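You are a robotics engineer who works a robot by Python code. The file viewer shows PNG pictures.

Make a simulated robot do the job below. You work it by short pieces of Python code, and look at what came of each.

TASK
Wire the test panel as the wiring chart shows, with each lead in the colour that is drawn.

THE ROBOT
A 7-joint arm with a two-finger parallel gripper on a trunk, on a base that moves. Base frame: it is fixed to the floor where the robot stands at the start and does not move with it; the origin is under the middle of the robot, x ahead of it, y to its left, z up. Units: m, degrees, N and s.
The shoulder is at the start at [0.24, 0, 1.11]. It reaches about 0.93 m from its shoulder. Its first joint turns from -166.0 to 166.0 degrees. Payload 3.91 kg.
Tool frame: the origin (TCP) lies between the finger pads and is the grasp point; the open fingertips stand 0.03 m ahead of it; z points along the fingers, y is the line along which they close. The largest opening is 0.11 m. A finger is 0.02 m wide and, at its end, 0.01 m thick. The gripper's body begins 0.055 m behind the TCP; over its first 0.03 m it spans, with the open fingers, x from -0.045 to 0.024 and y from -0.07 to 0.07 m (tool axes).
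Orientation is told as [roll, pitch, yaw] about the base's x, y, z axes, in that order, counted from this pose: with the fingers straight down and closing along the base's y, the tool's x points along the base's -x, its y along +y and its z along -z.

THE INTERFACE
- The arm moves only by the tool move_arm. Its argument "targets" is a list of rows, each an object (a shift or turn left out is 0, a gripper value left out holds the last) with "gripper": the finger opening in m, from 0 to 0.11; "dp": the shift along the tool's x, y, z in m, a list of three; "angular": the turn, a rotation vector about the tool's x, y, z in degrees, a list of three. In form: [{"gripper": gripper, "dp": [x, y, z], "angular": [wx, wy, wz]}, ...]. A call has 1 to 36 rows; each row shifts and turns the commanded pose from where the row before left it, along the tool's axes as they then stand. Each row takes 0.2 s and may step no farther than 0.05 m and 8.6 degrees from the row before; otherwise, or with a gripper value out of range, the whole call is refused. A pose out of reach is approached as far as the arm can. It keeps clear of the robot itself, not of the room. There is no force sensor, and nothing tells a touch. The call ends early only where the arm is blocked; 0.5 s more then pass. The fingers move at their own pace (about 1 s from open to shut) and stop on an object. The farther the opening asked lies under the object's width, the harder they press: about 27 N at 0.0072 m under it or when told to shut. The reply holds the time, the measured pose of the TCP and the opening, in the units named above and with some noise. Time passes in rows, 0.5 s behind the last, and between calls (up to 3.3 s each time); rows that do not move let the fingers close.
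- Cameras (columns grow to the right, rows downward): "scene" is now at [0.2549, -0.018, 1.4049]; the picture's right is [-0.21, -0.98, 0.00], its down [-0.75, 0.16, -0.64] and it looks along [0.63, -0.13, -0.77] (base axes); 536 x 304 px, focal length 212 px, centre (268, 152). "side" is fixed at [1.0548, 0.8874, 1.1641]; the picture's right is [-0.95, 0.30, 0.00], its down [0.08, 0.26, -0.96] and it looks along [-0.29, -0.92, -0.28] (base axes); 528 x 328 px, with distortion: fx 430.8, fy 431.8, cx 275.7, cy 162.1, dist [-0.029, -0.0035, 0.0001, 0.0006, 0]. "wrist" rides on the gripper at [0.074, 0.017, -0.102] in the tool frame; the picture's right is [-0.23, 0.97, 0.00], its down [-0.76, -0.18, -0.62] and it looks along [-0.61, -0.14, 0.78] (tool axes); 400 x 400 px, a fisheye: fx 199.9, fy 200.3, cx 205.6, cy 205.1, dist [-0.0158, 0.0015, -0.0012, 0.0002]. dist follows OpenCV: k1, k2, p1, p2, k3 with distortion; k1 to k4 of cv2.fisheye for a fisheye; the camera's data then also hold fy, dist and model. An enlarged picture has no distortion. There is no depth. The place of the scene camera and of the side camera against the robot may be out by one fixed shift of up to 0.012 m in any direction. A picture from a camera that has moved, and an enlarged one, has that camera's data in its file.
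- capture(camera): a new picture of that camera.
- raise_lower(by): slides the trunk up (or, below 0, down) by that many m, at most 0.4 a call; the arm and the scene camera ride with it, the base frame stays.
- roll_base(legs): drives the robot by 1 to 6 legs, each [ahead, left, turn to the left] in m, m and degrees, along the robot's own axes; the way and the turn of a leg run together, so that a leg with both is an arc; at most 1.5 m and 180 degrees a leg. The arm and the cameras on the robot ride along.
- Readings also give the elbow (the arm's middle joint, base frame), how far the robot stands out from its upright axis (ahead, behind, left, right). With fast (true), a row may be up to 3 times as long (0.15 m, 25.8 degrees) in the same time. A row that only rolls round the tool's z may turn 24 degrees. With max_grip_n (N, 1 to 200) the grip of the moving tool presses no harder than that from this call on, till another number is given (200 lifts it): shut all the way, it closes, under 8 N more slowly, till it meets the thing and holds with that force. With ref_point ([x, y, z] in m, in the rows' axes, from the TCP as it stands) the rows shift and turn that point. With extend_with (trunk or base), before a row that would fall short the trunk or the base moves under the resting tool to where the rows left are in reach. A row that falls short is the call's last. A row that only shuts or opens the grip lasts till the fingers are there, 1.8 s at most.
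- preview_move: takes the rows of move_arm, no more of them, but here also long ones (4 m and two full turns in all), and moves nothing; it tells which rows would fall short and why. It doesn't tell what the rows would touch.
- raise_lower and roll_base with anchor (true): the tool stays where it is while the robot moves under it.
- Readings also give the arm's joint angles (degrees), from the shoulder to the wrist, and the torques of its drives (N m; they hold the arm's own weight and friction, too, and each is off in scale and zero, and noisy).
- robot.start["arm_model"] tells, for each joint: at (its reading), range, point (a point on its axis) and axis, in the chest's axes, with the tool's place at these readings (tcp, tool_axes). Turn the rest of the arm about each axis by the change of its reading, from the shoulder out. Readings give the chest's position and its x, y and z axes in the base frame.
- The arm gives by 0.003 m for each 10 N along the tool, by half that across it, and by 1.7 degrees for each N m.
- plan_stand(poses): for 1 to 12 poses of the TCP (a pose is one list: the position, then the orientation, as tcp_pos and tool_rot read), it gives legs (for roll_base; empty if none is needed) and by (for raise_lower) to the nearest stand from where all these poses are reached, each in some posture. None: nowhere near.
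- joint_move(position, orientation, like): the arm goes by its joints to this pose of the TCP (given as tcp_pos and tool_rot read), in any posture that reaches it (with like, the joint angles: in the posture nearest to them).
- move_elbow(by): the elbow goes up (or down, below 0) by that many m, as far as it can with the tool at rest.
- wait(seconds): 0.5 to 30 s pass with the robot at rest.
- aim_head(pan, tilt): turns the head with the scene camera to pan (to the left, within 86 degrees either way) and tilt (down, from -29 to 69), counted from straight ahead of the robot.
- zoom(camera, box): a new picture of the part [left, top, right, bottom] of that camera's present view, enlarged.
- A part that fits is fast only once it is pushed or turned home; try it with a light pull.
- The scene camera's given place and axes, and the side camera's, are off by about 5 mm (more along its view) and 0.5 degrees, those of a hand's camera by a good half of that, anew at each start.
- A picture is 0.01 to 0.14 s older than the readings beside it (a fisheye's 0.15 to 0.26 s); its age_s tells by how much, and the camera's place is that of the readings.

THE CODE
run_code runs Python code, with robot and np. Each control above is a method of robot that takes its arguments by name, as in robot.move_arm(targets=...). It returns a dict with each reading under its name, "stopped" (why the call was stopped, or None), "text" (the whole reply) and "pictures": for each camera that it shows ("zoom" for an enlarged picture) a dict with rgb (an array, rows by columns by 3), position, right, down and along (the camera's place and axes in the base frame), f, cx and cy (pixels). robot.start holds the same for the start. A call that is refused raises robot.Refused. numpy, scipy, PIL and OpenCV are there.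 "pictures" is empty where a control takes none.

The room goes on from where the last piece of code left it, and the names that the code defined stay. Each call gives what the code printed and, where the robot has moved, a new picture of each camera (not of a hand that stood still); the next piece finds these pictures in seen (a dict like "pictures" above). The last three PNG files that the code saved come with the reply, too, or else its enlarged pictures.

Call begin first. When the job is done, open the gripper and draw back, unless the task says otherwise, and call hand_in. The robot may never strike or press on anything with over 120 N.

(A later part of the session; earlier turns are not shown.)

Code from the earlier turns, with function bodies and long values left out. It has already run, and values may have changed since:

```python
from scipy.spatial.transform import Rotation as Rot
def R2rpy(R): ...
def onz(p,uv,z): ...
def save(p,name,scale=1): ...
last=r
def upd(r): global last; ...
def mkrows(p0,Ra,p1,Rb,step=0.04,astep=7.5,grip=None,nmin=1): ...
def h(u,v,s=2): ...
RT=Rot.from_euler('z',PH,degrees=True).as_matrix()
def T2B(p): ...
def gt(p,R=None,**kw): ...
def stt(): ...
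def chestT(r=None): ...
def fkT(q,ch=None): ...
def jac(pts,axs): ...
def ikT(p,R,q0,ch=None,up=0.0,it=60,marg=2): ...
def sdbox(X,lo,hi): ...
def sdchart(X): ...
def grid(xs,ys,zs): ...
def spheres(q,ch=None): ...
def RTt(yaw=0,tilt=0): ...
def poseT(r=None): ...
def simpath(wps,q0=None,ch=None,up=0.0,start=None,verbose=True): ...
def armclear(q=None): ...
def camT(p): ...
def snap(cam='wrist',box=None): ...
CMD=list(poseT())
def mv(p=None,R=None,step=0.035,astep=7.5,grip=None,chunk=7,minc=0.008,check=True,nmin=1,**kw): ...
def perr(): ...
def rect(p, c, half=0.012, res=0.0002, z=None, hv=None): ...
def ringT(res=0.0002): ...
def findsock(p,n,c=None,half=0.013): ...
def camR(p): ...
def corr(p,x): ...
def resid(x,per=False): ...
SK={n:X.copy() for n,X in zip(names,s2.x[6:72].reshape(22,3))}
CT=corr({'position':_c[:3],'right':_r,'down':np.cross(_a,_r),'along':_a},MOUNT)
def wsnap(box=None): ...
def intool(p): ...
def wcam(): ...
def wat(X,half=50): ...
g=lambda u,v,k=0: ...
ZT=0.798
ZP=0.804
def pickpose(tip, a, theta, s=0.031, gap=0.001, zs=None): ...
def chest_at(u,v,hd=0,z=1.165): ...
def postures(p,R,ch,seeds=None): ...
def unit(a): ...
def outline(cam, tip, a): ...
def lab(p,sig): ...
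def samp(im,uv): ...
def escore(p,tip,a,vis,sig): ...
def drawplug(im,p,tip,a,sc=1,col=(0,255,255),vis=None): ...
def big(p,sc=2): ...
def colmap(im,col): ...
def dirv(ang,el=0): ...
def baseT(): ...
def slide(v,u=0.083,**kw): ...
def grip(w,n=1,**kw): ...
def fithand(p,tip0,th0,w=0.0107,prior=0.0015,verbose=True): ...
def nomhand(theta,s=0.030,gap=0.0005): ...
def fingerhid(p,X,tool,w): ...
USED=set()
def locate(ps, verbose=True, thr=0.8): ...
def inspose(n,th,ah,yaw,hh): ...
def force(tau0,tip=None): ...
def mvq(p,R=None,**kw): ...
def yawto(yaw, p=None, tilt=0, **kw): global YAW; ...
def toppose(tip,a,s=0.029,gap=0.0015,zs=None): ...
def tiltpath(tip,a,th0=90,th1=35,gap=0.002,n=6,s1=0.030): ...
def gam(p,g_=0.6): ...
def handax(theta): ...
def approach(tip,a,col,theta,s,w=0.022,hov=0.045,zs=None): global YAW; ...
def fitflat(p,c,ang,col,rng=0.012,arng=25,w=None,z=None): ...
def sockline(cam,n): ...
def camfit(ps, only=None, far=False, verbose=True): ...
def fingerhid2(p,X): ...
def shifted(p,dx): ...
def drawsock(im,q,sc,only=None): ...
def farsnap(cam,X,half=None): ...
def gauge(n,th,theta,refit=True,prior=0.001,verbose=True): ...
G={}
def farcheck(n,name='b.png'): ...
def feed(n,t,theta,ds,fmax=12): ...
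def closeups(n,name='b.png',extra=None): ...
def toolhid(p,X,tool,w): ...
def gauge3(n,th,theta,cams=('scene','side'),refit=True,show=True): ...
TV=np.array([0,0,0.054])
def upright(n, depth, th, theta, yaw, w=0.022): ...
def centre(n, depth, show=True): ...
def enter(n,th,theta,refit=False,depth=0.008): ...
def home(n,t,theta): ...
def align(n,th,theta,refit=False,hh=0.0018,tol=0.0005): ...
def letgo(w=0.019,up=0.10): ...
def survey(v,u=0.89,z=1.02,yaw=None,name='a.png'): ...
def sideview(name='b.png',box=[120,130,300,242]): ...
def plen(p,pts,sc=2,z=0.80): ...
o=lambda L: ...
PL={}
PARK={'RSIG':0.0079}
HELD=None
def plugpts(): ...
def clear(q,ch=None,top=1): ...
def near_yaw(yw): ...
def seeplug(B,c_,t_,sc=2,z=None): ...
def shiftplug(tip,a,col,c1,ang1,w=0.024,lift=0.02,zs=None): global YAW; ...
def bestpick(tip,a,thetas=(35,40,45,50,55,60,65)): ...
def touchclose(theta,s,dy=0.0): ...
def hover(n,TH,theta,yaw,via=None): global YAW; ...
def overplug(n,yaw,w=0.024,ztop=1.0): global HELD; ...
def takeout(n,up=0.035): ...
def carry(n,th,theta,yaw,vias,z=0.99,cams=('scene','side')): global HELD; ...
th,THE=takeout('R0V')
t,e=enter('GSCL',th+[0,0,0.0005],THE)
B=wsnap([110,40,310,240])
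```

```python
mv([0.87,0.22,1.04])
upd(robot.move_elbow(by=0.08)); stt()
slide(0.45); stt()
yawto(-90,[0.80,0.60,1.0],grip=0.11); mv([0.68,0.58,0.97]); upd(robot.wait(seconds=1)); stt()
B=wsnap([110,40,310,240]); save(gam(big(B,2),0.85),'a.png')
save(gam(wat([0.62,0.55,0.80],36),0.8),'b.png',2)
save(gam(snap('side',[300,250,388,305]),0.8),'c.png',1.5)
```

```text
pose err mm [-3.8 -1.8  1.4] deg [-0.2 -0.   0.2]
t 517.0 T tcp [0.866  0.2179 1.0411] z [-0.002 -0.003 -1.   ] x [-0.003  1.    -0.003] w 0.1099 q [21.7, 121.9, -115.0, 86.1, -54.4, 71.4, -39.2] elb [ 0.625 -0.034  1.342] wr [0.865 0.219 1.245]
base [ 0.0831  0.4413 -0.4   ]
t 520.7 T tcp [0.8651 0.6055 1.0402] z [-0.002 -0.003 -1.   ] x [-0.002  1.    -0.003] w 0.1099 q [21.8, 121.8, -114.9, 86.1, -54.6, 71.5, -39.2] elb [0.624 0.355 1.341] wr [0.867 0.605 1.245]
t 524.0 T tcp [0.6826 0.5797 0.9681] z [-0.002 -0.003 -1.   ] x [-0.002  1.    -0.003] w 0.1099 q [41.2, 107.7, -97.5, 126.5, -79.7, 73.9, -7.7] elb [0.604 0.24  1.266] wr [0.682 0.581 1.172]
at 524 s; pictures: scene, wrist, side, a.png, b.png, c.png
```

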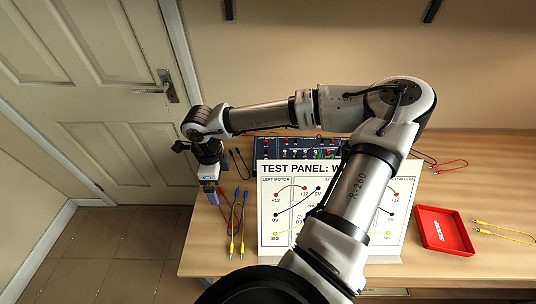

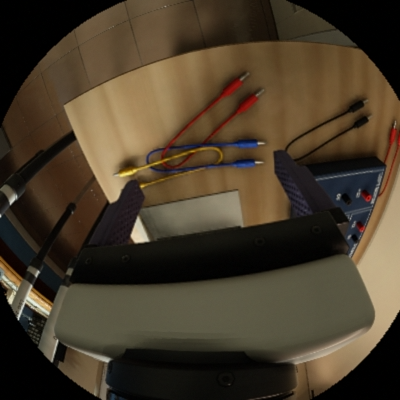

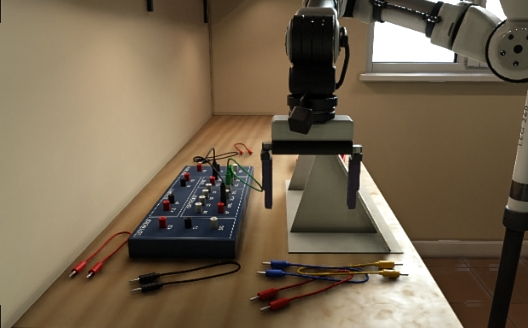

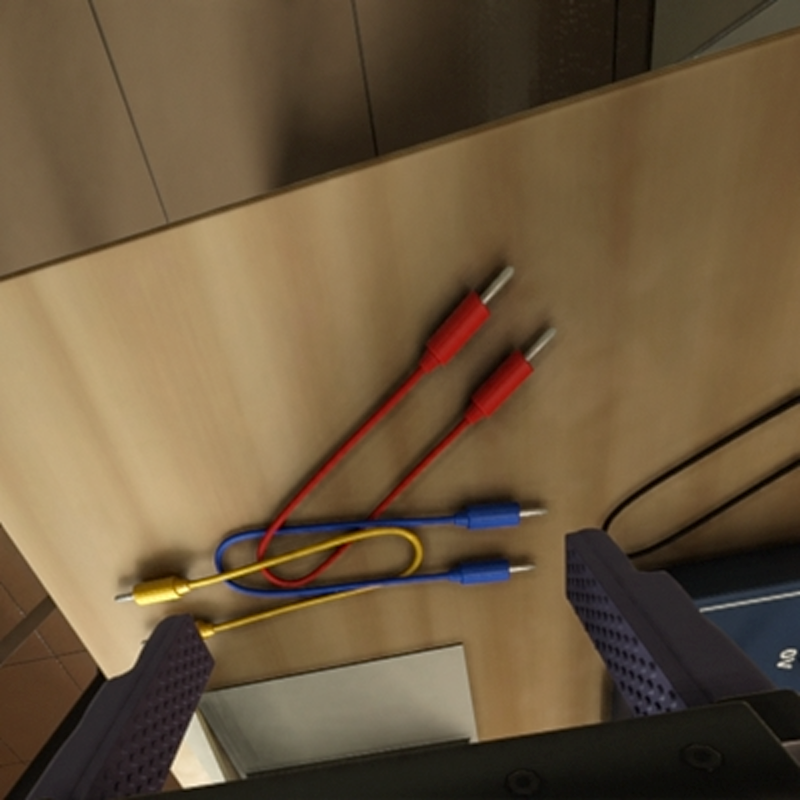

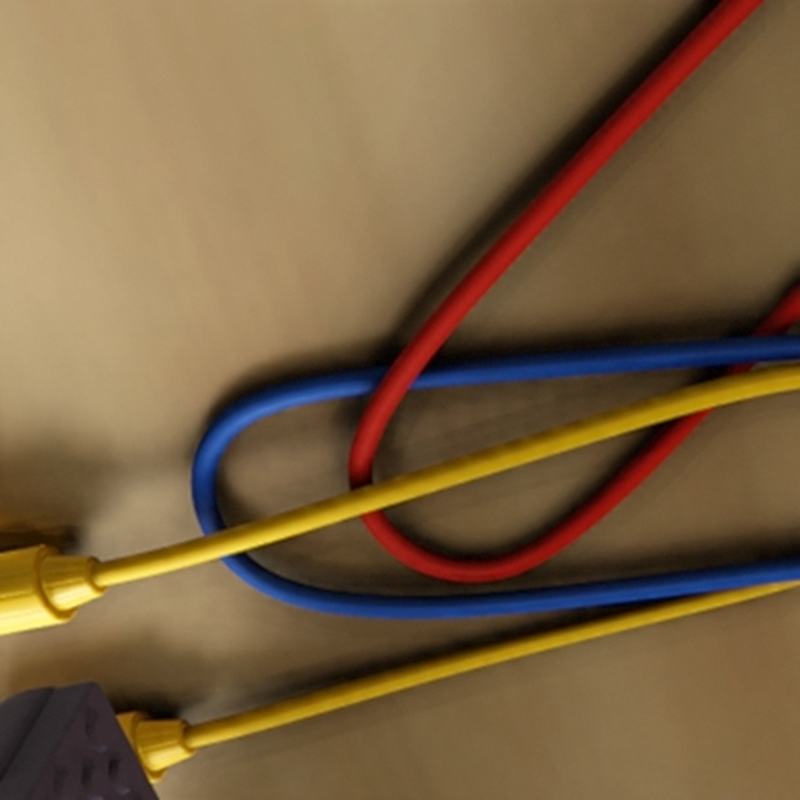

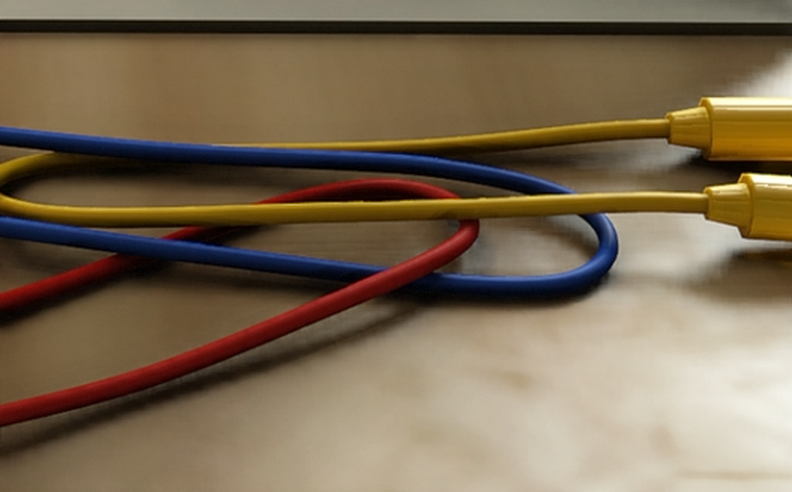

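```python
for nm,c_,t_ in [('yo',(158,591),(116,598)),('bo',(494,517),(545,512)),('bi',(484,573),(533,569)),('ro',(460,325),(513,268)),('ri',(503,385),(555,330))]:
    PL[nm]=seeplug(B,c_,t_)
print('table edge',onz(B,h(0,275),0.798),onz(B,h(790,32),0.798),onz(B,h(5,510),0.798))
mv([0.80,0.60,1.0]); mv([0.94,0.53,0.99]); upd(robot.wait(seconds=1)); stt()
B=wsnap([110,40,310,240]); save(gam(big(B,2),0.85),'a.png')
```

```text
plug at [0.5432 0.5432 0.804 ] heading 177
plug at [0.7366 0.5435 0.804 ] heading -7
plug at [0.7282 0.5125 0.804 ] heading -8
plug at [0.7299 0.6303 0.804 ] heading 31
plug at [0.746  0.6036 0.804 ] heading 34
table edge [0.5465 0.69   0.798 ] [0.849  0.6856 0.798 ] [0.4831 0.6034 0.798 ]
t 527.7 T tcp [0.9413 0.5309 0.9904] z [-0.002 -0.005 -1.   ] x [-0.002  1.    -0.005] w 0.1099 q [26.3, 100.8, -100.3, 70.6, -76.4, 84.3, -47.7] elb [0.655 0.315 1.223] wr [0.942 0.533 1.194]
at 528 s; pictures: scene, wrist, side, a.png
```

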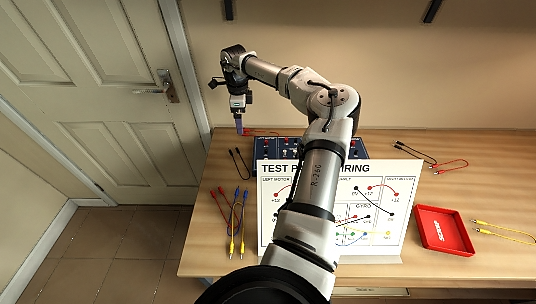

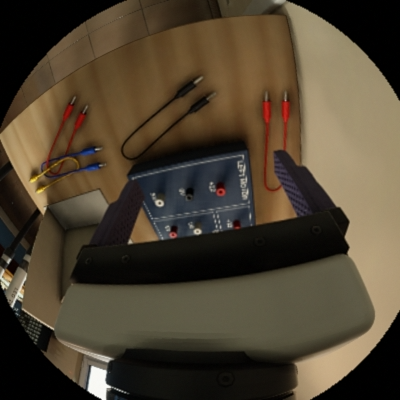

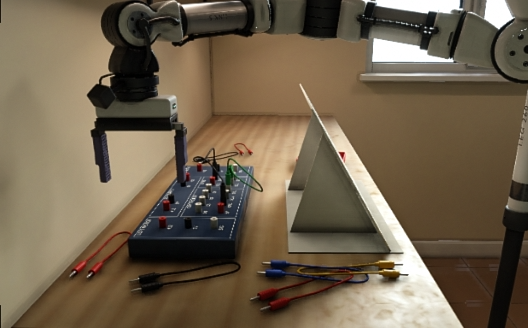

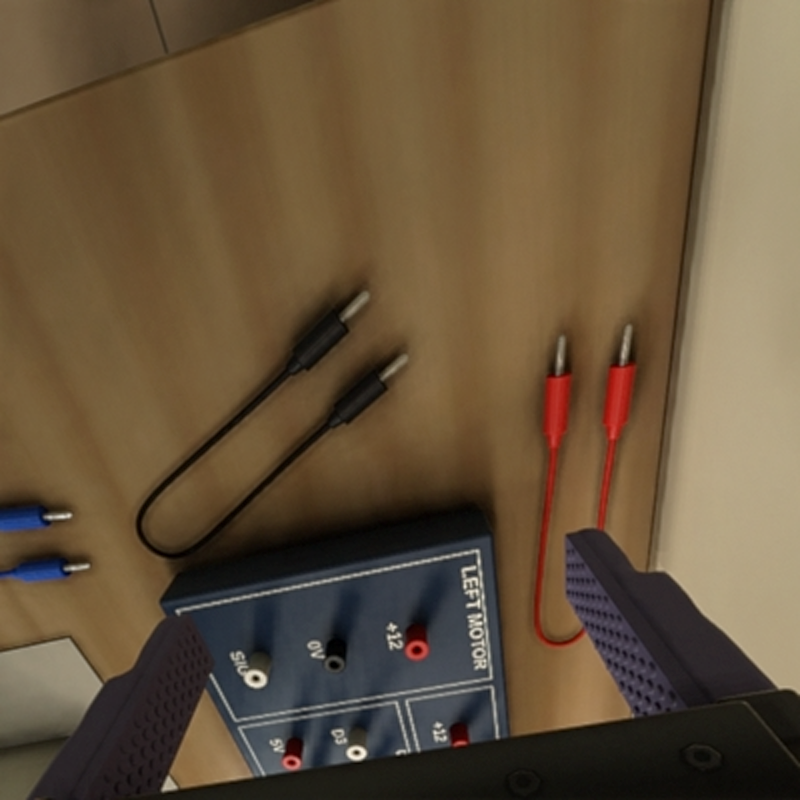

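```python
for nm,c_,t_ in [('ko',(320,340),(368,293)),('ki',(360,398),(407,355)),('r2a',(557,403),(562,337)),('r2b',(619,393),(629,325))]:
    PL[nm]=seeplug(B,c_,t_)
print('wall foot',onz(B,h(712,10),0.798),onz(B,h(655,530),0.798))
mv([0.80,0.70,1.05],grip=0.05); mv([0.55,0.90,1.12]); yawto(-135,[0.33,1.02,1.12]); stt()
p,R=CMD
for q,c in postures(p,R,chestT(),seeds=(110,)): print(q.round(0),c,fkT(q)[0][3].round(2))
```

```text
plug at [0.9263 0.5884 0.804 ] heading 25
plug at [0.9387 0.5606 0.804 ] heading 26
plug at [1.0345 0.5363 0.804 ] heading 84
plug at [1.0645 0.5339 0.804 ] heading 84
wall foot [1.0921 0.6515 0.798 ] [1.0916 0.453  0.798 ]
t 535.4 T tcp [0.3297 1.0194 1.1203] z [ 0.001 -0.001 -1.   ] x [0.707 0.707 0.   ] w 0.0498 q [-47.7, 113.2, -93.3, 79.8, -66.8, 91.2, 81.8] elb [0.519 0.711 1.304] wr [0.33  1.018 1.326]
[-131.  113.   94.   79.   66.   91.    7.] (0.366, 'chart', 'upper') [0.13 0.72 1.31]
[-130.  121.  103.   79. -123.  -84. -170.] (0.367, 'chart', 'upper') [0.15 0.71 1.34]
at 535 s; pictures: scene, wrist, side
```

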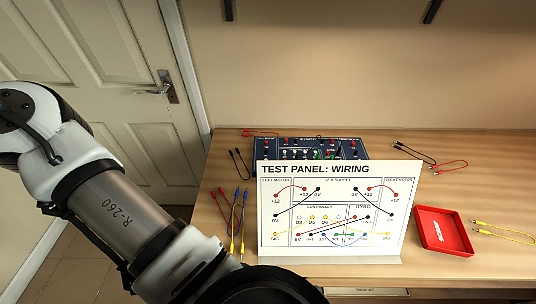

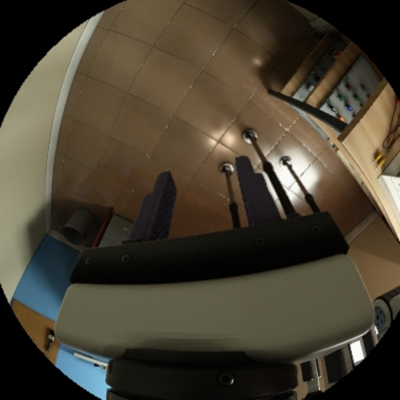

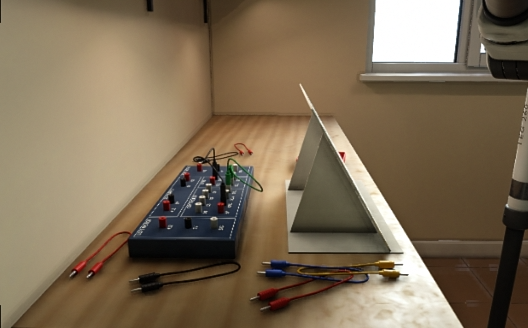

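```python
try:
    r=upd(robot.joint_move(position=[float(x) for x in T2B(p)],orientation=[float(x) for x in R2rpy(RT@R)],like=[-131,113,94,79,66,91,7]))
    CMD[:]=poseT(); stt()
except robot.Refused as ex: print('refused',ex)
```

```text
refused it found no way there; nothing moved
at 535 s; pictures: scene, wrist, side
```

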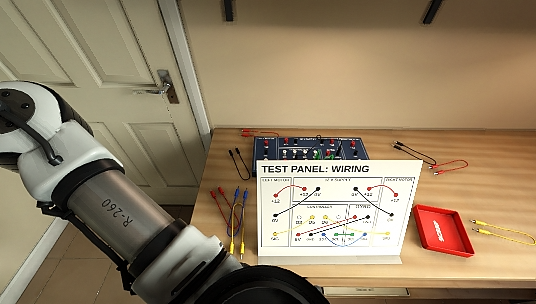

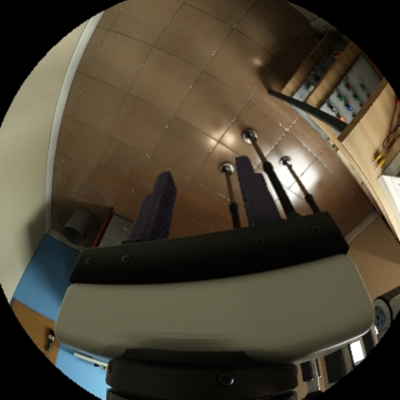

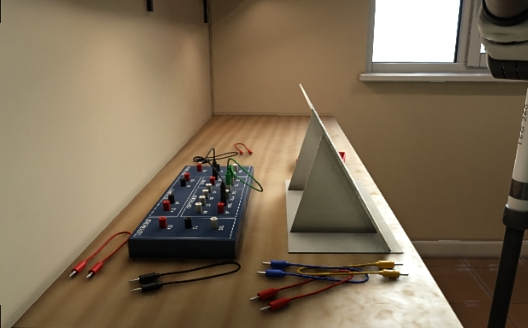

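```python
S_=snap('scene'); print('wall foot',onz(S_,(78,207),0),onz(S_,(10,280),0))
ch=chestT()
qa=[-70,90,-95,25,-85,60,20]; pts,_,Ra=fkT(qa); print(pts[7],R2rpy(Ra))
simpath([(pts[7],Ra)])
for q,c in postures(pts[7],Ra,ch,seeds=(100,)): print(q.round(0),c)
```

```text
wall foot [1.1023 1.8702 0.    ] [0.6239 1.9944 0.    ]
[0.4089 1.2498 0.9711] [ -10.7645   25.8976 -107.8946]
  sim [0.409 1.25  0.971] (0.26, 'chart', 'upper') err 0.0001 lim 26 [-70.  90. -96.  25. -84.  60.  20.] elb [0.41 0.79 1.16]
[-94.  93. 111.  25.  83.  59.  -8.] (0.3, 'chart', 'upper')
[-91.  98. 135.  25.  58.  55.  -6.] (0.299, 'chart', 'upper')
at 535 s; pictures: none, as the robot has not moved
```

```python
mv(pts[7],Ra); stt()
def jmove(p,R,like):
    try:
        upd(robot.joint_move(position=[float(x) for x in T2B(p)],orientation=[float(x) for x in R2rpy(RT@R)],like=[float(x) for x in like]))
        CMD[:]=[np.array(p,float),R]; stt(); print(perr()); return True
    except robot.Refused as ex: print('refused',ex); return False
jmove(pts[7],Ra,[-94,92,105,25,88,60,-8])
```

```text
t 538.1 T tcp [0.4101 1.2531 0.9722] z [-0.048  0.463 -0.885] x [0.278 0.857 0.434] w 0.0498 q [-73.4, 89.9, -95.2, 17.9, -82.6, 60.7, 15.8] elb [0.393 0.795 1.165] wr [0.42  1.158 1.154]
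t 545.8 T tcp [0.4083 1.2492 0.971 ] z [-0.042  0.468 -0.883] x [0.276 0.855 0.44 ] w 0.0498 q [-95.0, 90.8, 100.4, 25.3, 93.5, 61.3, -8.4] elb [0.325 0.806 1.171] wr [0.416 1.153 1.151]
(array([-0.6, -0.5, -0.1]), array([ 0.15, -0.2 , -0.08]))
at 546 s; pictures: scene, wrist, side
```

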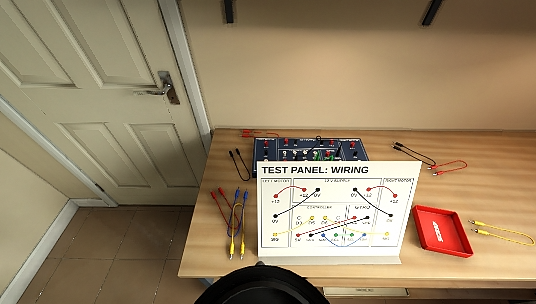

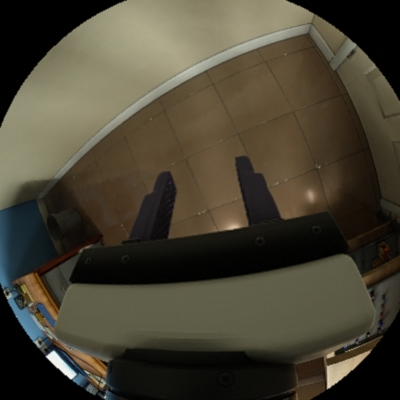

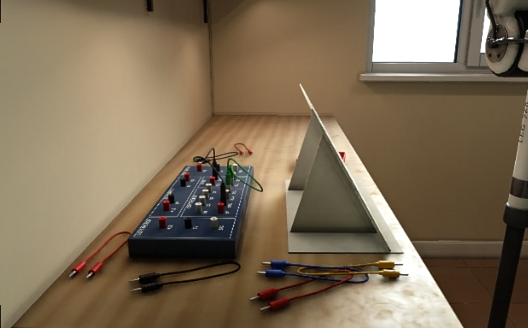

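```python
YAW=-108
mv([0.45,1.0,1.05],RTt(-120)); YAW=-120
yawto(-220,[0.72,0.75,1.03],grip=0.06); yawto(-334.5,[0.92,0.58,0.97]); stt()
c=(PL['ko'][0]+PL['ki'][0])/2-0.029*dirv(25.5); c[2]=ZT+0.0315
mv(c+[0,0,0.05]); upd(robot.wait(seconds=0.7)); stt()
A=wat([c[0],c[1],ZP],50)
to,ao=fitflat(A,PL['ko'][0]-0.029*PL['ko'][1],25,'k',w=0.06,rng=0.008); ti,ai=fitflat(A,PL['ki'][0]-0.029*PL['ki'][1],25,'k',w=0.06,rng=0.008)
save(gam(drawplug(drawplug(big(A,1.5),A,to,ao,1.5),A,ti,ai,1.5),0.8),'a.png')
```

```text
pose err mm [-3.6 31.7 -7.8] deg [ 3.08 -0.23  1.83]
pose err mm [  1.4  38.5 -23. ] deg [ 3.42 -0.08  1.55]
pose err mm [  3.5  46.3 -28.4] deg [3.24 0.14 1.56]
pose err mm [  5.5  52.5 -34.1] deg [3.4  0.12 1.84]
t 558.8 T tcp [0.9255 0.6325 0.9359] z [-0.003  0.059 -0.998] x [-0.888 -0.459 -0.024] w 0.0599 q [-50.9, 93.5, 99.7, 69.7, 86.5, 83.3, 133.9] elb [0.572 0.7   1.185] wr [0.926 0.62  1.14 ]
pose err mm [  7.4  56.2 -35.6] deg [3.4  0.12 1.84]
t 560.7 T tcp [0.9402 0.6305 0.844 ] z [-0.003  0.059 -0.998] x [-0.888 -0.459 -0.024] w 0.0599 q [-46.5, 85.9, 103.9, 61.7, 90.3, 76.8, 136.2] elb [0.594 0.678 1.136] wr [0.94  0.619 1.048]
fitflat edge 0.37 tip [0.9535 0.6007 0.804 ] ang 24.6
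fitflat edge 0.37 tip [0.9661 0.5736 0.804 ] ang 24.4
at 561 s; pictures: scene, wrist, side, a.png
```

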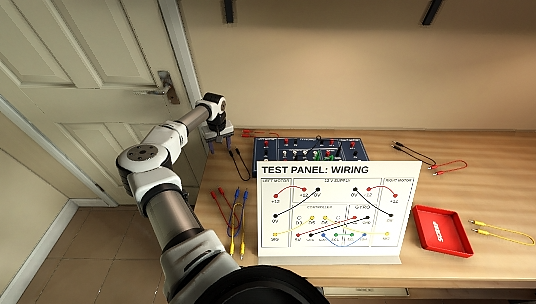

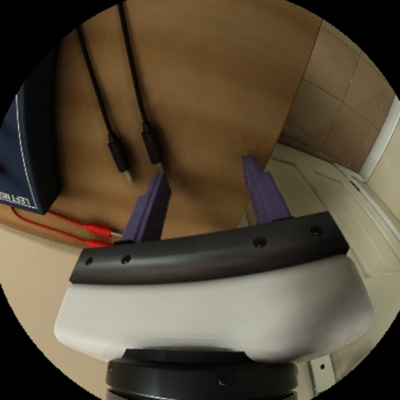

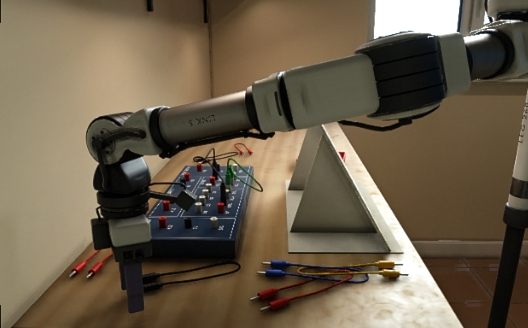

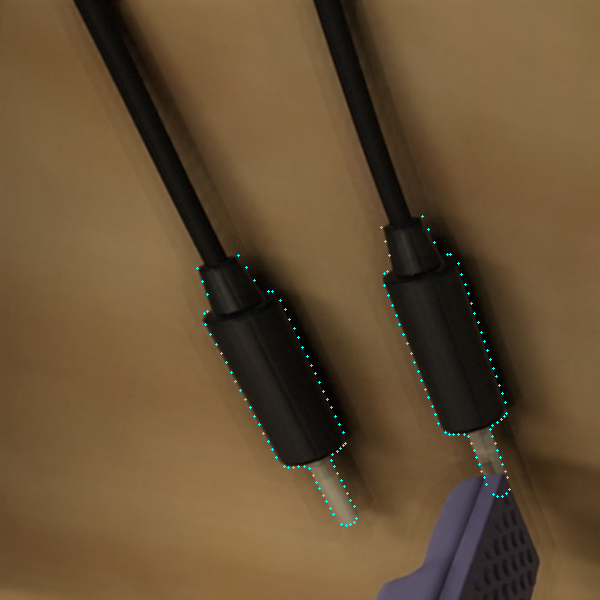

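```python
def mv(p=None,R=None,step=0.035,astep=7.5,grip=None,chunk=7,minc=0.008,check=True,nmin=1,**kw):
    pa,Ra=CMD
    p=np.array(pa if p is None else p,float)
    if R is None: R=Ra
    if check:
        res=simpath([(p,R)],verbose=False)[0]
        if res[0][0]<minc and res[0][2] in('fore','elbow','upper') and res[0][1]=='chart':
            upd(robot.move_elbow(by=0.2)); res=simpath([(p,R)],verbose=False,up=0.3)[0]
        if res[0][0]<minc or res[1]>0.003: raise RuntimeError('unsafe path %s'%(res,))
    rows=mkrows(pa,Ra,p,R,step,astep,grip,nmin); rv=Rot.from_matrix(Ra.T@R).as_rotvec(); n=len(rows)
    for i in range(0,n,chunk):
        if check and armclear()<0.075 and last['joint angles'][1]<119 and abs(last['joint angles'][2])<141:
            upd(robot.move_elbow(by=0.12))
        r=upd(robot.move_arm(targets=rows[i:i+chunk],**kw))
        f=min(1,(i+chunk)/n); CMD[:]=[pa+(p-pa)*f,Ra@Rot.from_rotvec(rv*f).as_matrix()]
        e,a=perr()
        if r.get('stopped') or np.linalg.norm(e)>10 or np.linalg.norm(a)>1.8:
            CMD[:]=poseT(); raise RuntimeError('off track %s %s %s'%(e,a,r['text']))
    CMD[:]=[p,R]
    if np.linalg.norm(e)>6: print('pose err mm',e,'deg',a)
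    return r
CMD[:]=poseT()
c=(to+ti)/2-0.029*dirv(24.5); c[2]=ZT+0.0315
mv(CMD[0]+[0,0,0.05]); mv(c+[0,0,0.05],RTt(-335.5)); YAW=-335.5; print(perr())
mv(c+[0,0,0.012],grip=0.055); upd(robot.wait(seconds=0.6))
save(gam(wsnap([145,110,265,230]),0.7),'a.png',1.3)
```

```text
(array([-3. ,  3.1,  3. ]), array([-0.01, -0.22, -0.2 ]))
at 564 s; pictures: scene, wrist, side, a.png
```

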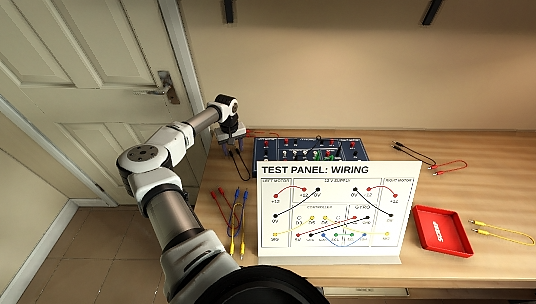

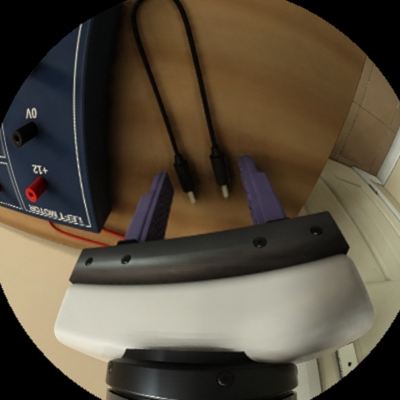

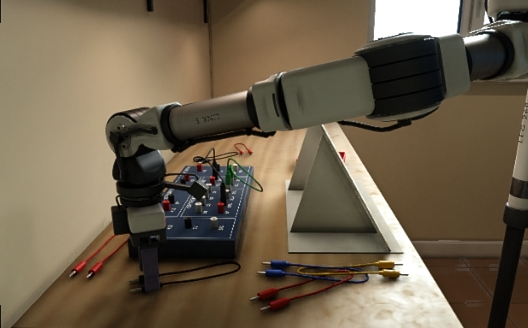

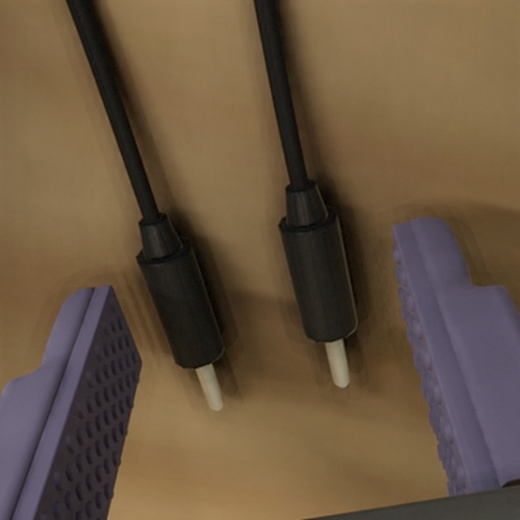

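```python
mv(c-[0,0,0.002],step=0.006); print(grip(0.0215),grip(0.0215))
mv(CMD[0]+[0,0,0.003])
mv([0.965,0.605,CMD[0][2]],RTt(-350),step=0.012,astep=3); mv([0.995,0.628,CMD[0][2]],RTt(-361),step=0.012,astep=3); YAW=-361
mv(CMD[0]-[0,0,0.003]); print(grip(0.05)); mv(CMD[0]+[0,0,0.06],step=0.02); mv([0.93,0.60,1.0]); upd(robot.wait(seconds=0.7)); stt()
B=wsnap([110,40,310,240]); save(gam(big(B,1.5),0.8),'a.png')
```

```text
0.0236 0.0236
Traceback (most recent call last):
  File "code78", line 4, in <module>
    mv([0.965,0.605,CMD[0][2]],RTt(-350),step=0.012,astep=3); mv([0.995,0.628,CMD[0][2]],RTt(-361),step=0.012,astep=3); YAW=-361
                                                              ~~^^^^^^^^^^^^^^^^^^^^^^^^^^^^^^^^^^^^^^^^^^^^^^^^^^^^^^
  File "code77", line 10, in mv
    if res[0][0]<minc or res[1]>0.003: raise RuntimeError('unsafe path %s'%(res,))
                                       ^^^^^^^^^^^^^^^^^^^^^^^^^^^^^^^^^^^^^^^^^^^
RuntimeError: unsafe path ((0.048, 'wall', 'wrist'), np.float64(0.09519014339275397), np.float64(4.185281396832266), array([-41.3434,  84.1794, 103.1551,  41.841 ,  86.9879,  75.5599, 167.8147]))
at 569 s; pictures: scene, wrist, side
```

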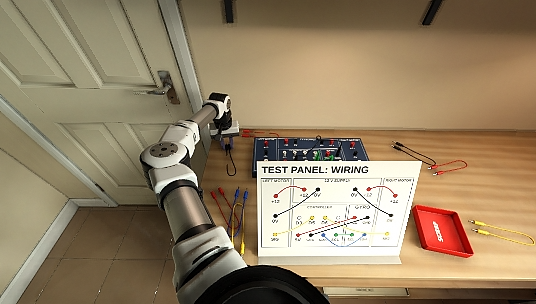

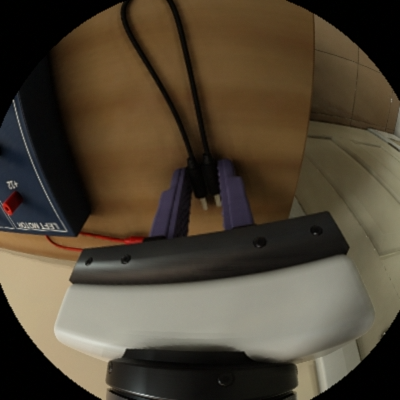

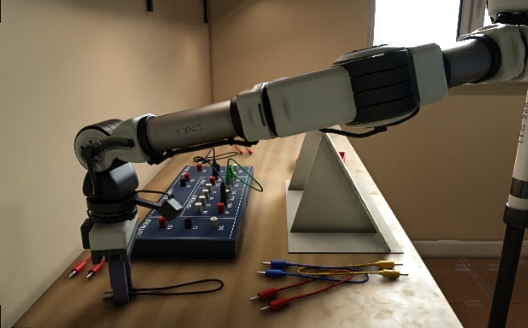

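```python
YAW=-350
mv([0.992,0.638,CMD[0][2]],step=0.012)
mv(CMD[0]-[0,0,0.003]); print(grip(0.05)); mv(CMD[0]+[0,0,0.06],step=0.02); yawto(-330,[0.93,0.60,1.0]); upd(robot.wait(seconds=0.7)); stt()
B=wsnap([110,40,310,240]); save(gam(big(B,1.5),0.8),'a.png')
tip,a=PL['yo']
for u_,v_ in ((0.083,0.44),(0.0,0.44),(0.0,0.6),(-0.1,0.5)):
    ch=chest_at(u_,v_)
    for th_ in (50,65):
        pp,Rp,yw=pickpose(tip,a,th_,s=0.035); print(u_,v_,th_,yw,[(q.round(0),c_) for q,c_ in postures(pp,Rp,ch,seeds=(115,)) if q[5]>0 and abs(q[4])<150])
```

```text
0.0504
t 576.6 T tcp [0.928  0.6017 1.0007] z [ 0.002  0.001 -1.   ] x [-0.867 -0.498 -0.002] w 0.0505 q [-46.4, 110.8, 115.6, 70.8, 61.0, 74.5, 134.3] elb [0.581 0.668 1.285] wr [0.928 0.601 1.205]
0.083 0.44 50 -2.8411616646718585 [(array([-64., 101., 128., 120.,  68.,  80., 140.]), (-0.01, 'chart', 'body'))]
0.083 0.44 65 -2.8411616646718585 [(array([-69., 108., 129., 131.,  79.,  65., 135.]), (-0.008, 'chart', 'body'))]
0.0 0.44 50 -2.8411616646718585 [(array([-56.,  99., 126., 105.,  64.,  85., 146.]), (-0.01, 'chart', 'body'))]
0.0 0.44 65 -2.8411616646718585 [(array([-62., 105., 125., 117.,  72.,  70., 141.]), (-0.008, 'chart', 'body'))]
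0.0 0.6 50 -2.8411616646718585 [(array([-37.,  98., 124., 106.,  55.,  78., 131.]), (-0.01, 'chart', 'body'))]
0.0 0.6 65 -2.8411616646718585 [(array([-39., 105., 126., 119.,  66.,  63., 123.]), (-0.008, 'chart', 'body'))]
-0.1 0.5 50 -2.8411616646718585 [(array([-40.,  95., 123.,  85.,  58.,  91., 149.]), (-0.01, 'chart', 'body'))]
-0.1 0.5 65 -2.8411616646718585 [(array([-46., 101., 123.,  99.,  65.,  75., 143.]), (-0.008, 'chart', 'body'))]
at 577 s; pictures: scene, wrist, side, a.png
```

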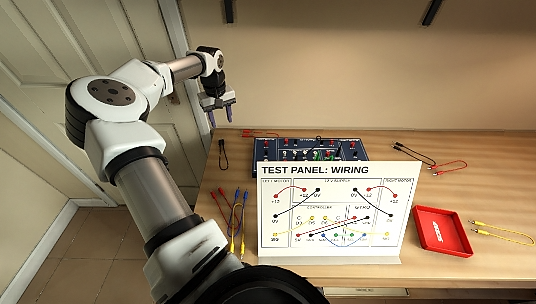

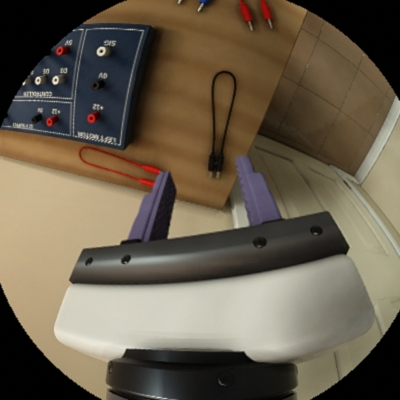

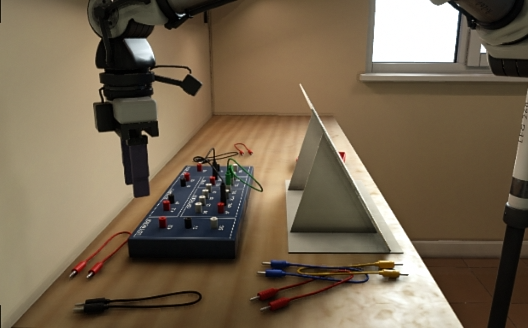

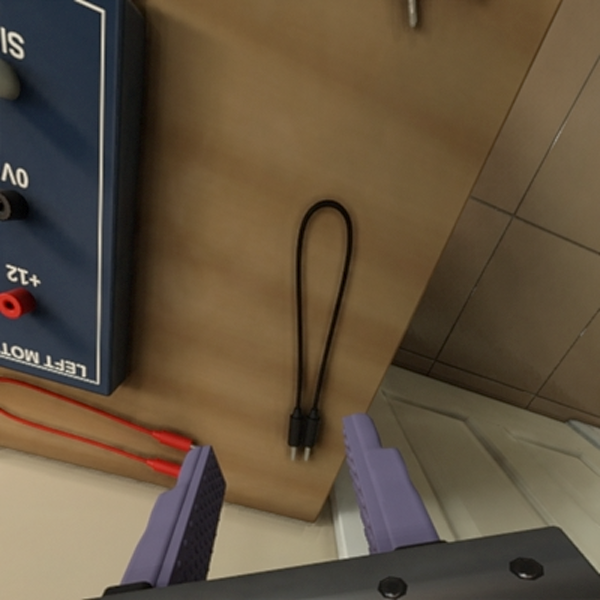

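```python
mv([0.75,0.63,1.0]); yawto(-345,[0.60,0.60,0.96]); upd(robot.wait(seconds=0.7)); stt()
B=wsnap([90,40,310,260]); B_=wat([0.543,0.53,ZP],45)
yawto(-300,[0.66,0.60,0.96]); upd(robot.wait(seconds=0.7)); B2=wsnap([90,40,310,260])
tip,a=fitflat(B_,PL['yo'][0]-0.029*PL['yo'][1],177,'y',w=0.05,rng=0.008); PL['yo']=(tip,a)
save(np.hstack([gam(big(B,2),0.8),gam(big(B2,2),0.8)]),'a.png')
```

```text
t 580.3 T tcp [0.5978 0.5988 0.9605] z [ 0.004 -0.002 -1.   ] x [-0.966 -0.259 -0.003] w 0.0505 q [-98.3, 106.7, 97.3, 139.1, 84.3, 72.3, 126.0] elb [0.308 0.79  1.271] wr [0.597 0.6   1.166]
fitflat edge 0.46 tip [0.5151 0.5432 0.804 ] ang 179.4
at 583 s; pictures: scene, wrist, side, a.png
```

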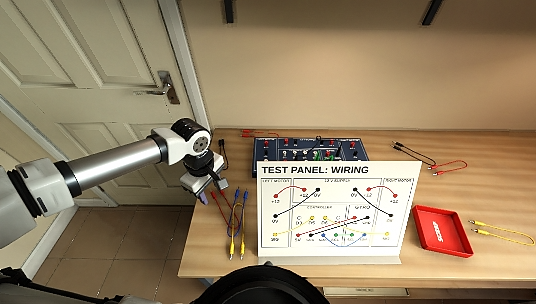

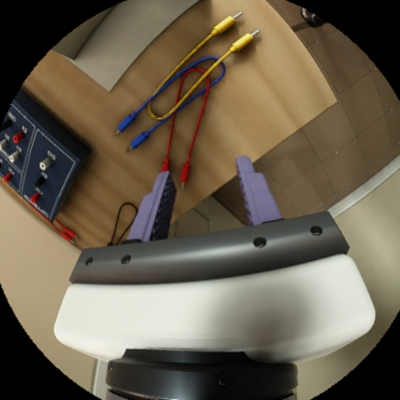

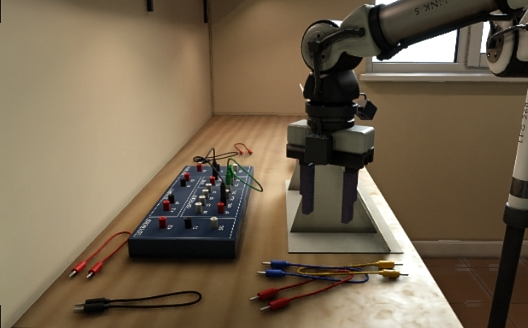

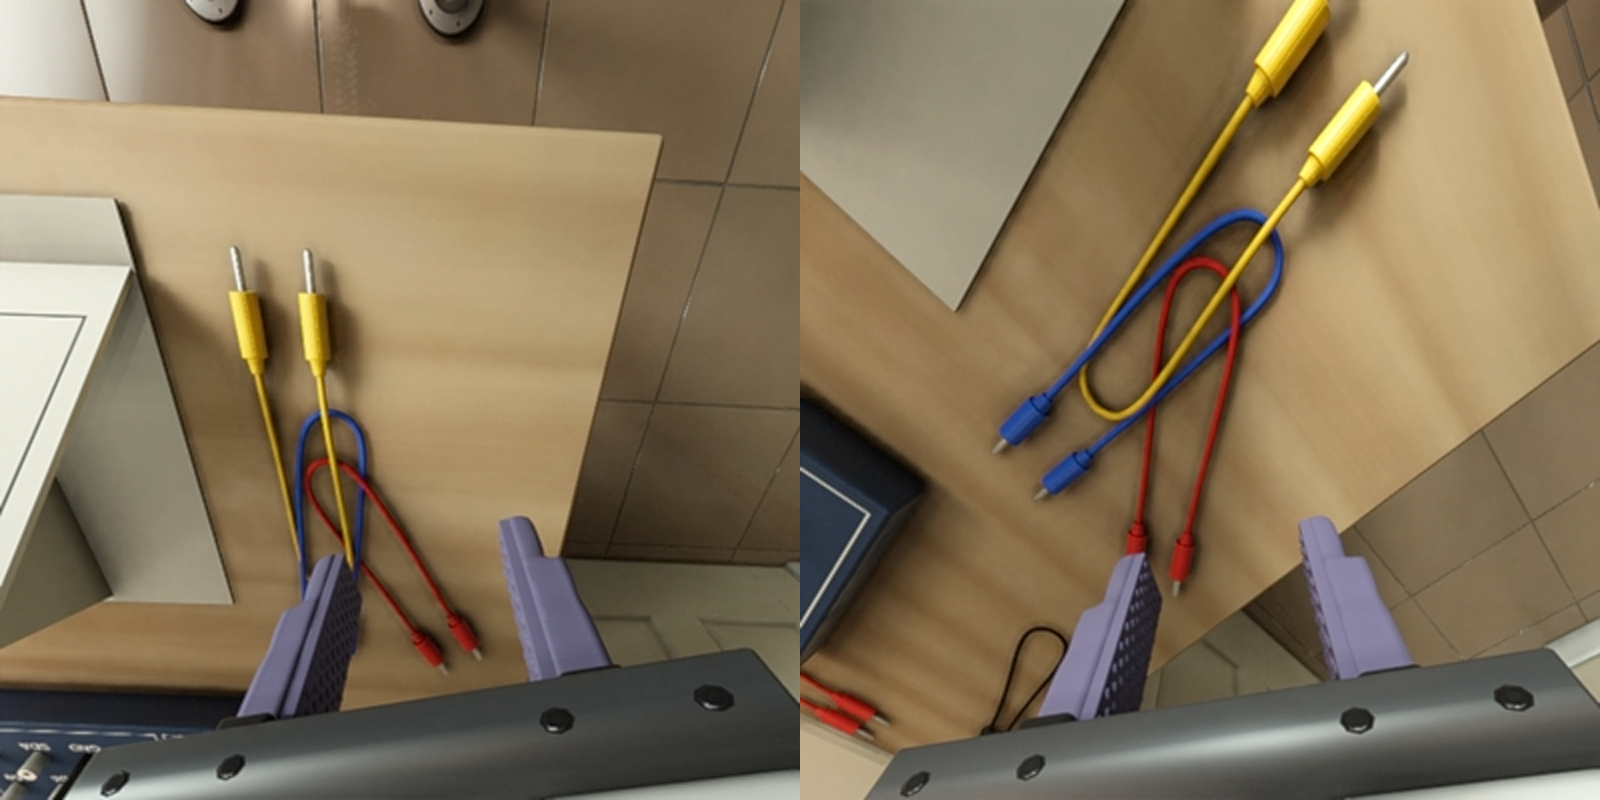

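```python
print(onz(B,h(116,199),0.80),onz(B,h(231,603),0.80),onz(B,h(131,266),0.802),onz(B2,h(157,310),0.80))
def sdchart(X):
    poly=np.array([[0.50,0.79],[0.718,0.79],[0.705,0.84],[0.686,1.068],[0.670,1.068]])
    Q=X[:,[0,2]];ds=[];ins=np.ones(len(X),bool)
    for a,b in zip(poly,np.roll(poly,-1,0)):
        e=b-a;t=np.clip((Q-a)@e/(e@e),0,1);ds.append(np.linalg.norm(Q-a-t[:,None]*e,axis=1))
        ins&=(e[0]*(Q[:,1]-a[1])-e[1]*(Q[:,0]-a[0]))>=0
    d2=np.min(ds,0)*np.where(ins,-1,1); dv=np.maximum(0.037-X[:,1],X[:,1]-0.470)
    return np.hypot(np.maximum(d2,0),np.maximum(dv,0))+np.minimum(np.maximum(d2,dv),0)
THE=55;S_=0.034
tip,a=PL['yo']; c=tip-0.029*a; a2=dirv(189.5); pp,Rp,yw=pickpose(c+0.029*a2+[0,0.001,0],a2,THE,s=S_); print(yw)
simpath([(pp+[0,0.03,0.12],Rp),(pp+[0,0,0.04],Rp),(pp,Rp)])
mv(pp+[0,0.04,0.12],Rp,grip=0.021); YAW=-350.5; mv(pp+[0,0,0.04],Rp,step=0.02); mv(pp+[0,0,0.014],Rp,step=0.01); upd(robot.wait(seconds=0.6)); stt()
A=wat(tip-0.025*a,40); t2,a2=fitflat(A,c,179,'y',w=last['width'],rng=0.008)
print('centre in tool',A['tool'][1].T@(t2-0.029*a2-A['tool'][0]),'nominal',nomhand(THE,S_)-0.029*handax(THE))
save(gam(drawplug(big(A,1.5),A,t2,a2,1.5),0.8),'a.png')
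```

```text
[0.5014 0.4633 0.8   ] [0.7099 0.4622 0.8   ] [0.5236 0.4624 0.802 ] [0.7098 0.4652 0.8   ]
-350.5
  sim [0.558 0.576 0.949] (0.046, 'chart', 'body') err 0.0000 lim 20 [-84. 101. 105. 126.  63.  95. 133.] elb [0.39 0.79 1.23]
  sim [0.558 0.546 0.869] (0.01, 'chart', 'body') err 0.0000 lim 22 [-78.  94. 114. 125.  72.  89. 129.] elb [0.43 0.79 1.18]
  sim [0.558 0.546 0.829] (0.009, 'chart', 'body') err 0.0000 lim 27 [-77.  90. 119. 122.  77.  87. 129.] elb [0.43 0.79 1.15]
t 589.9 T tcp [0.5576 0.5472 0.8433] z [-0.561 -0.095 -0.822] x [-0.811 -0.137  0.569] w 0.0212 q [-67.5, 107.6, 129.2, 123.7, 63.9, 69.5, 135.5] elb [0.482 0.757 1.252] wr [0.67  0.565 1.012]
fitflat edge 0.45 tip [0.5141 0.5426 0.804 ] ang 180.1
centre in tool [-0.01   -0.0021  0.0408] nominal [-0.0027  0.      0.0284]
at 590 s; pictures: scene, wrist, side, a.png
```

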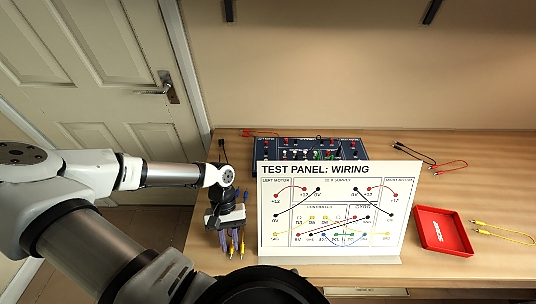

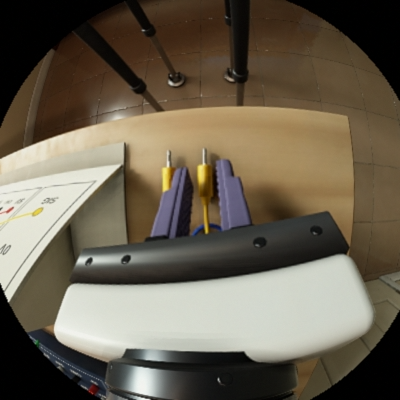

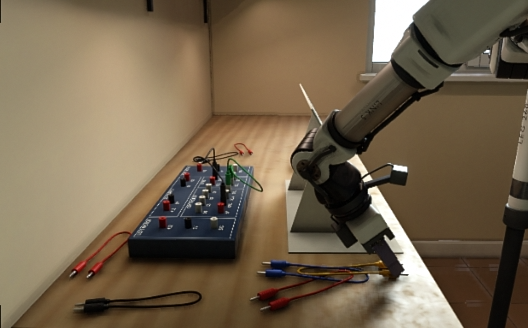

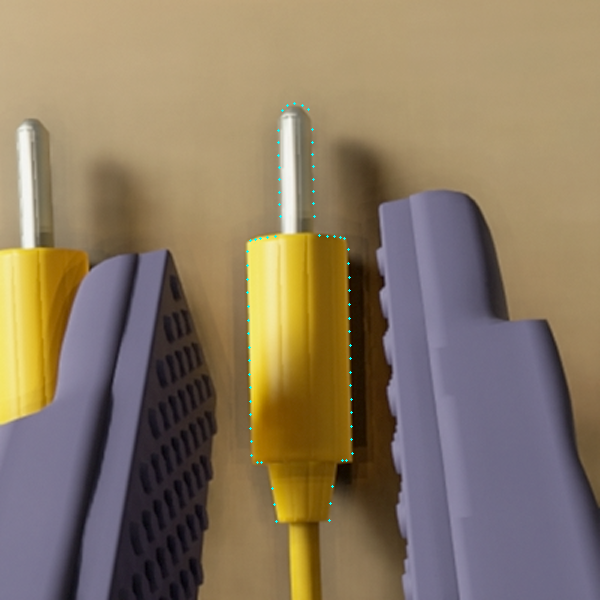

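```python
mvq(pp+[0,-0.001,0.003],step=0.006)
mvq(CMD[0]-[0,0,0.002])
TH=touchclose(THE,S_)
mv([0.58,0.575,0.95],step=0.015); s1=snap('side',[230,170,430,310])
mv([0.64,0.585,1.02],step=0.015); upd(robot.wait(seconds=0.5)); s2=snap('side',[200,150,440,310])
save(np.hstack([gam(s1,0.8),gam(s2,0.8)]),'b.png',1.4)
```

```text
touch  -0.2 -0.4 2.9 w 0.0106 0.0106
fithand 0.425 [ 1.05  0.11 -0.65 -0.07 -0.01] tip [ 0.0215 -0.0001  0.046 ] theta 53.7
fithand 0.390 [ 1.15 -0.24 -0.59 -0.02 -0.03] tip [ 0.0215 -0.      0.0463] theta 53.8
w 0.0106
TH [0.0217 0.     0.0455] slide mm 0.9
at 602 s; pictures: scene, wrist, side, c.png, b.png
```

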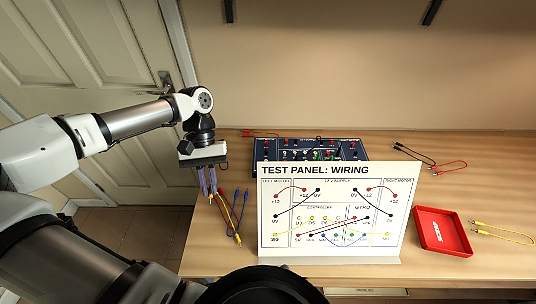

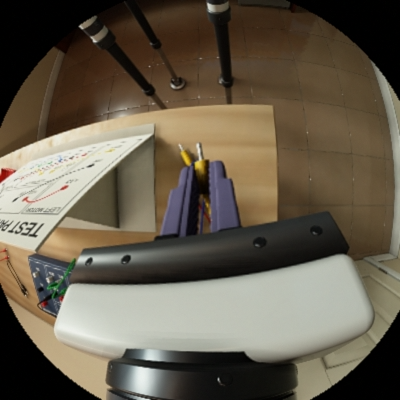

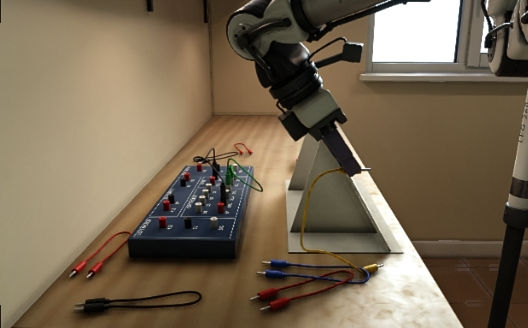

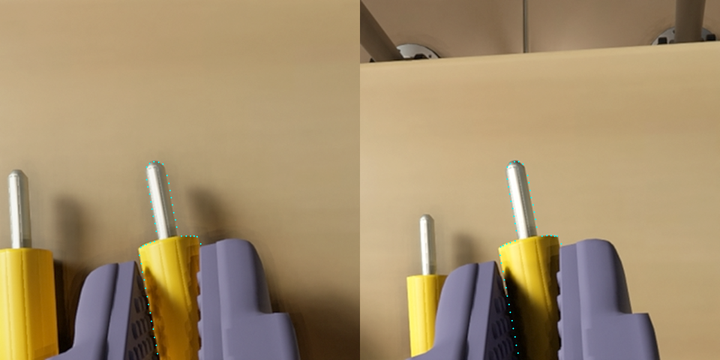

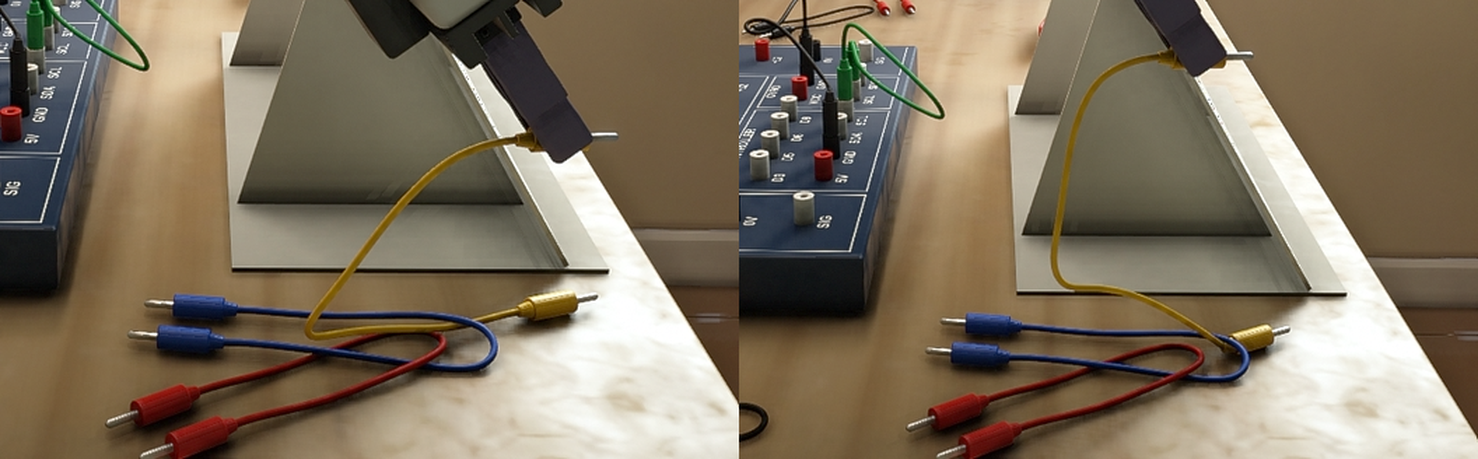

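```python
mv([0.62,0.575,1.08],step=0.012); s1=snap('side',[200,130,440,310])
mv([0.62,0.575,1.16],step=0.012); upd(robot.wait(seconds=1.0)); s2=snap('side',[200,130,440,310]); stt()
save(np.hstack([gam(s1,0.8),gam(s2,0.8)]),'b.png',1.4)
```

```text
t 608.9 T tcp [0.6176 0.5763 1.1595] z [-0.562 -0.093 -0.822] x [-0.811 -0.137  0.569] w 0.0106 q [-80.5, 114.1, 81.8, 110.8, 40.3, 114.1, 133.5] elb [0.411 0.757 1.323] wr [0.734 0.595 1.328]
at 609 s; pictures: scene, wrist, side, b.png
```

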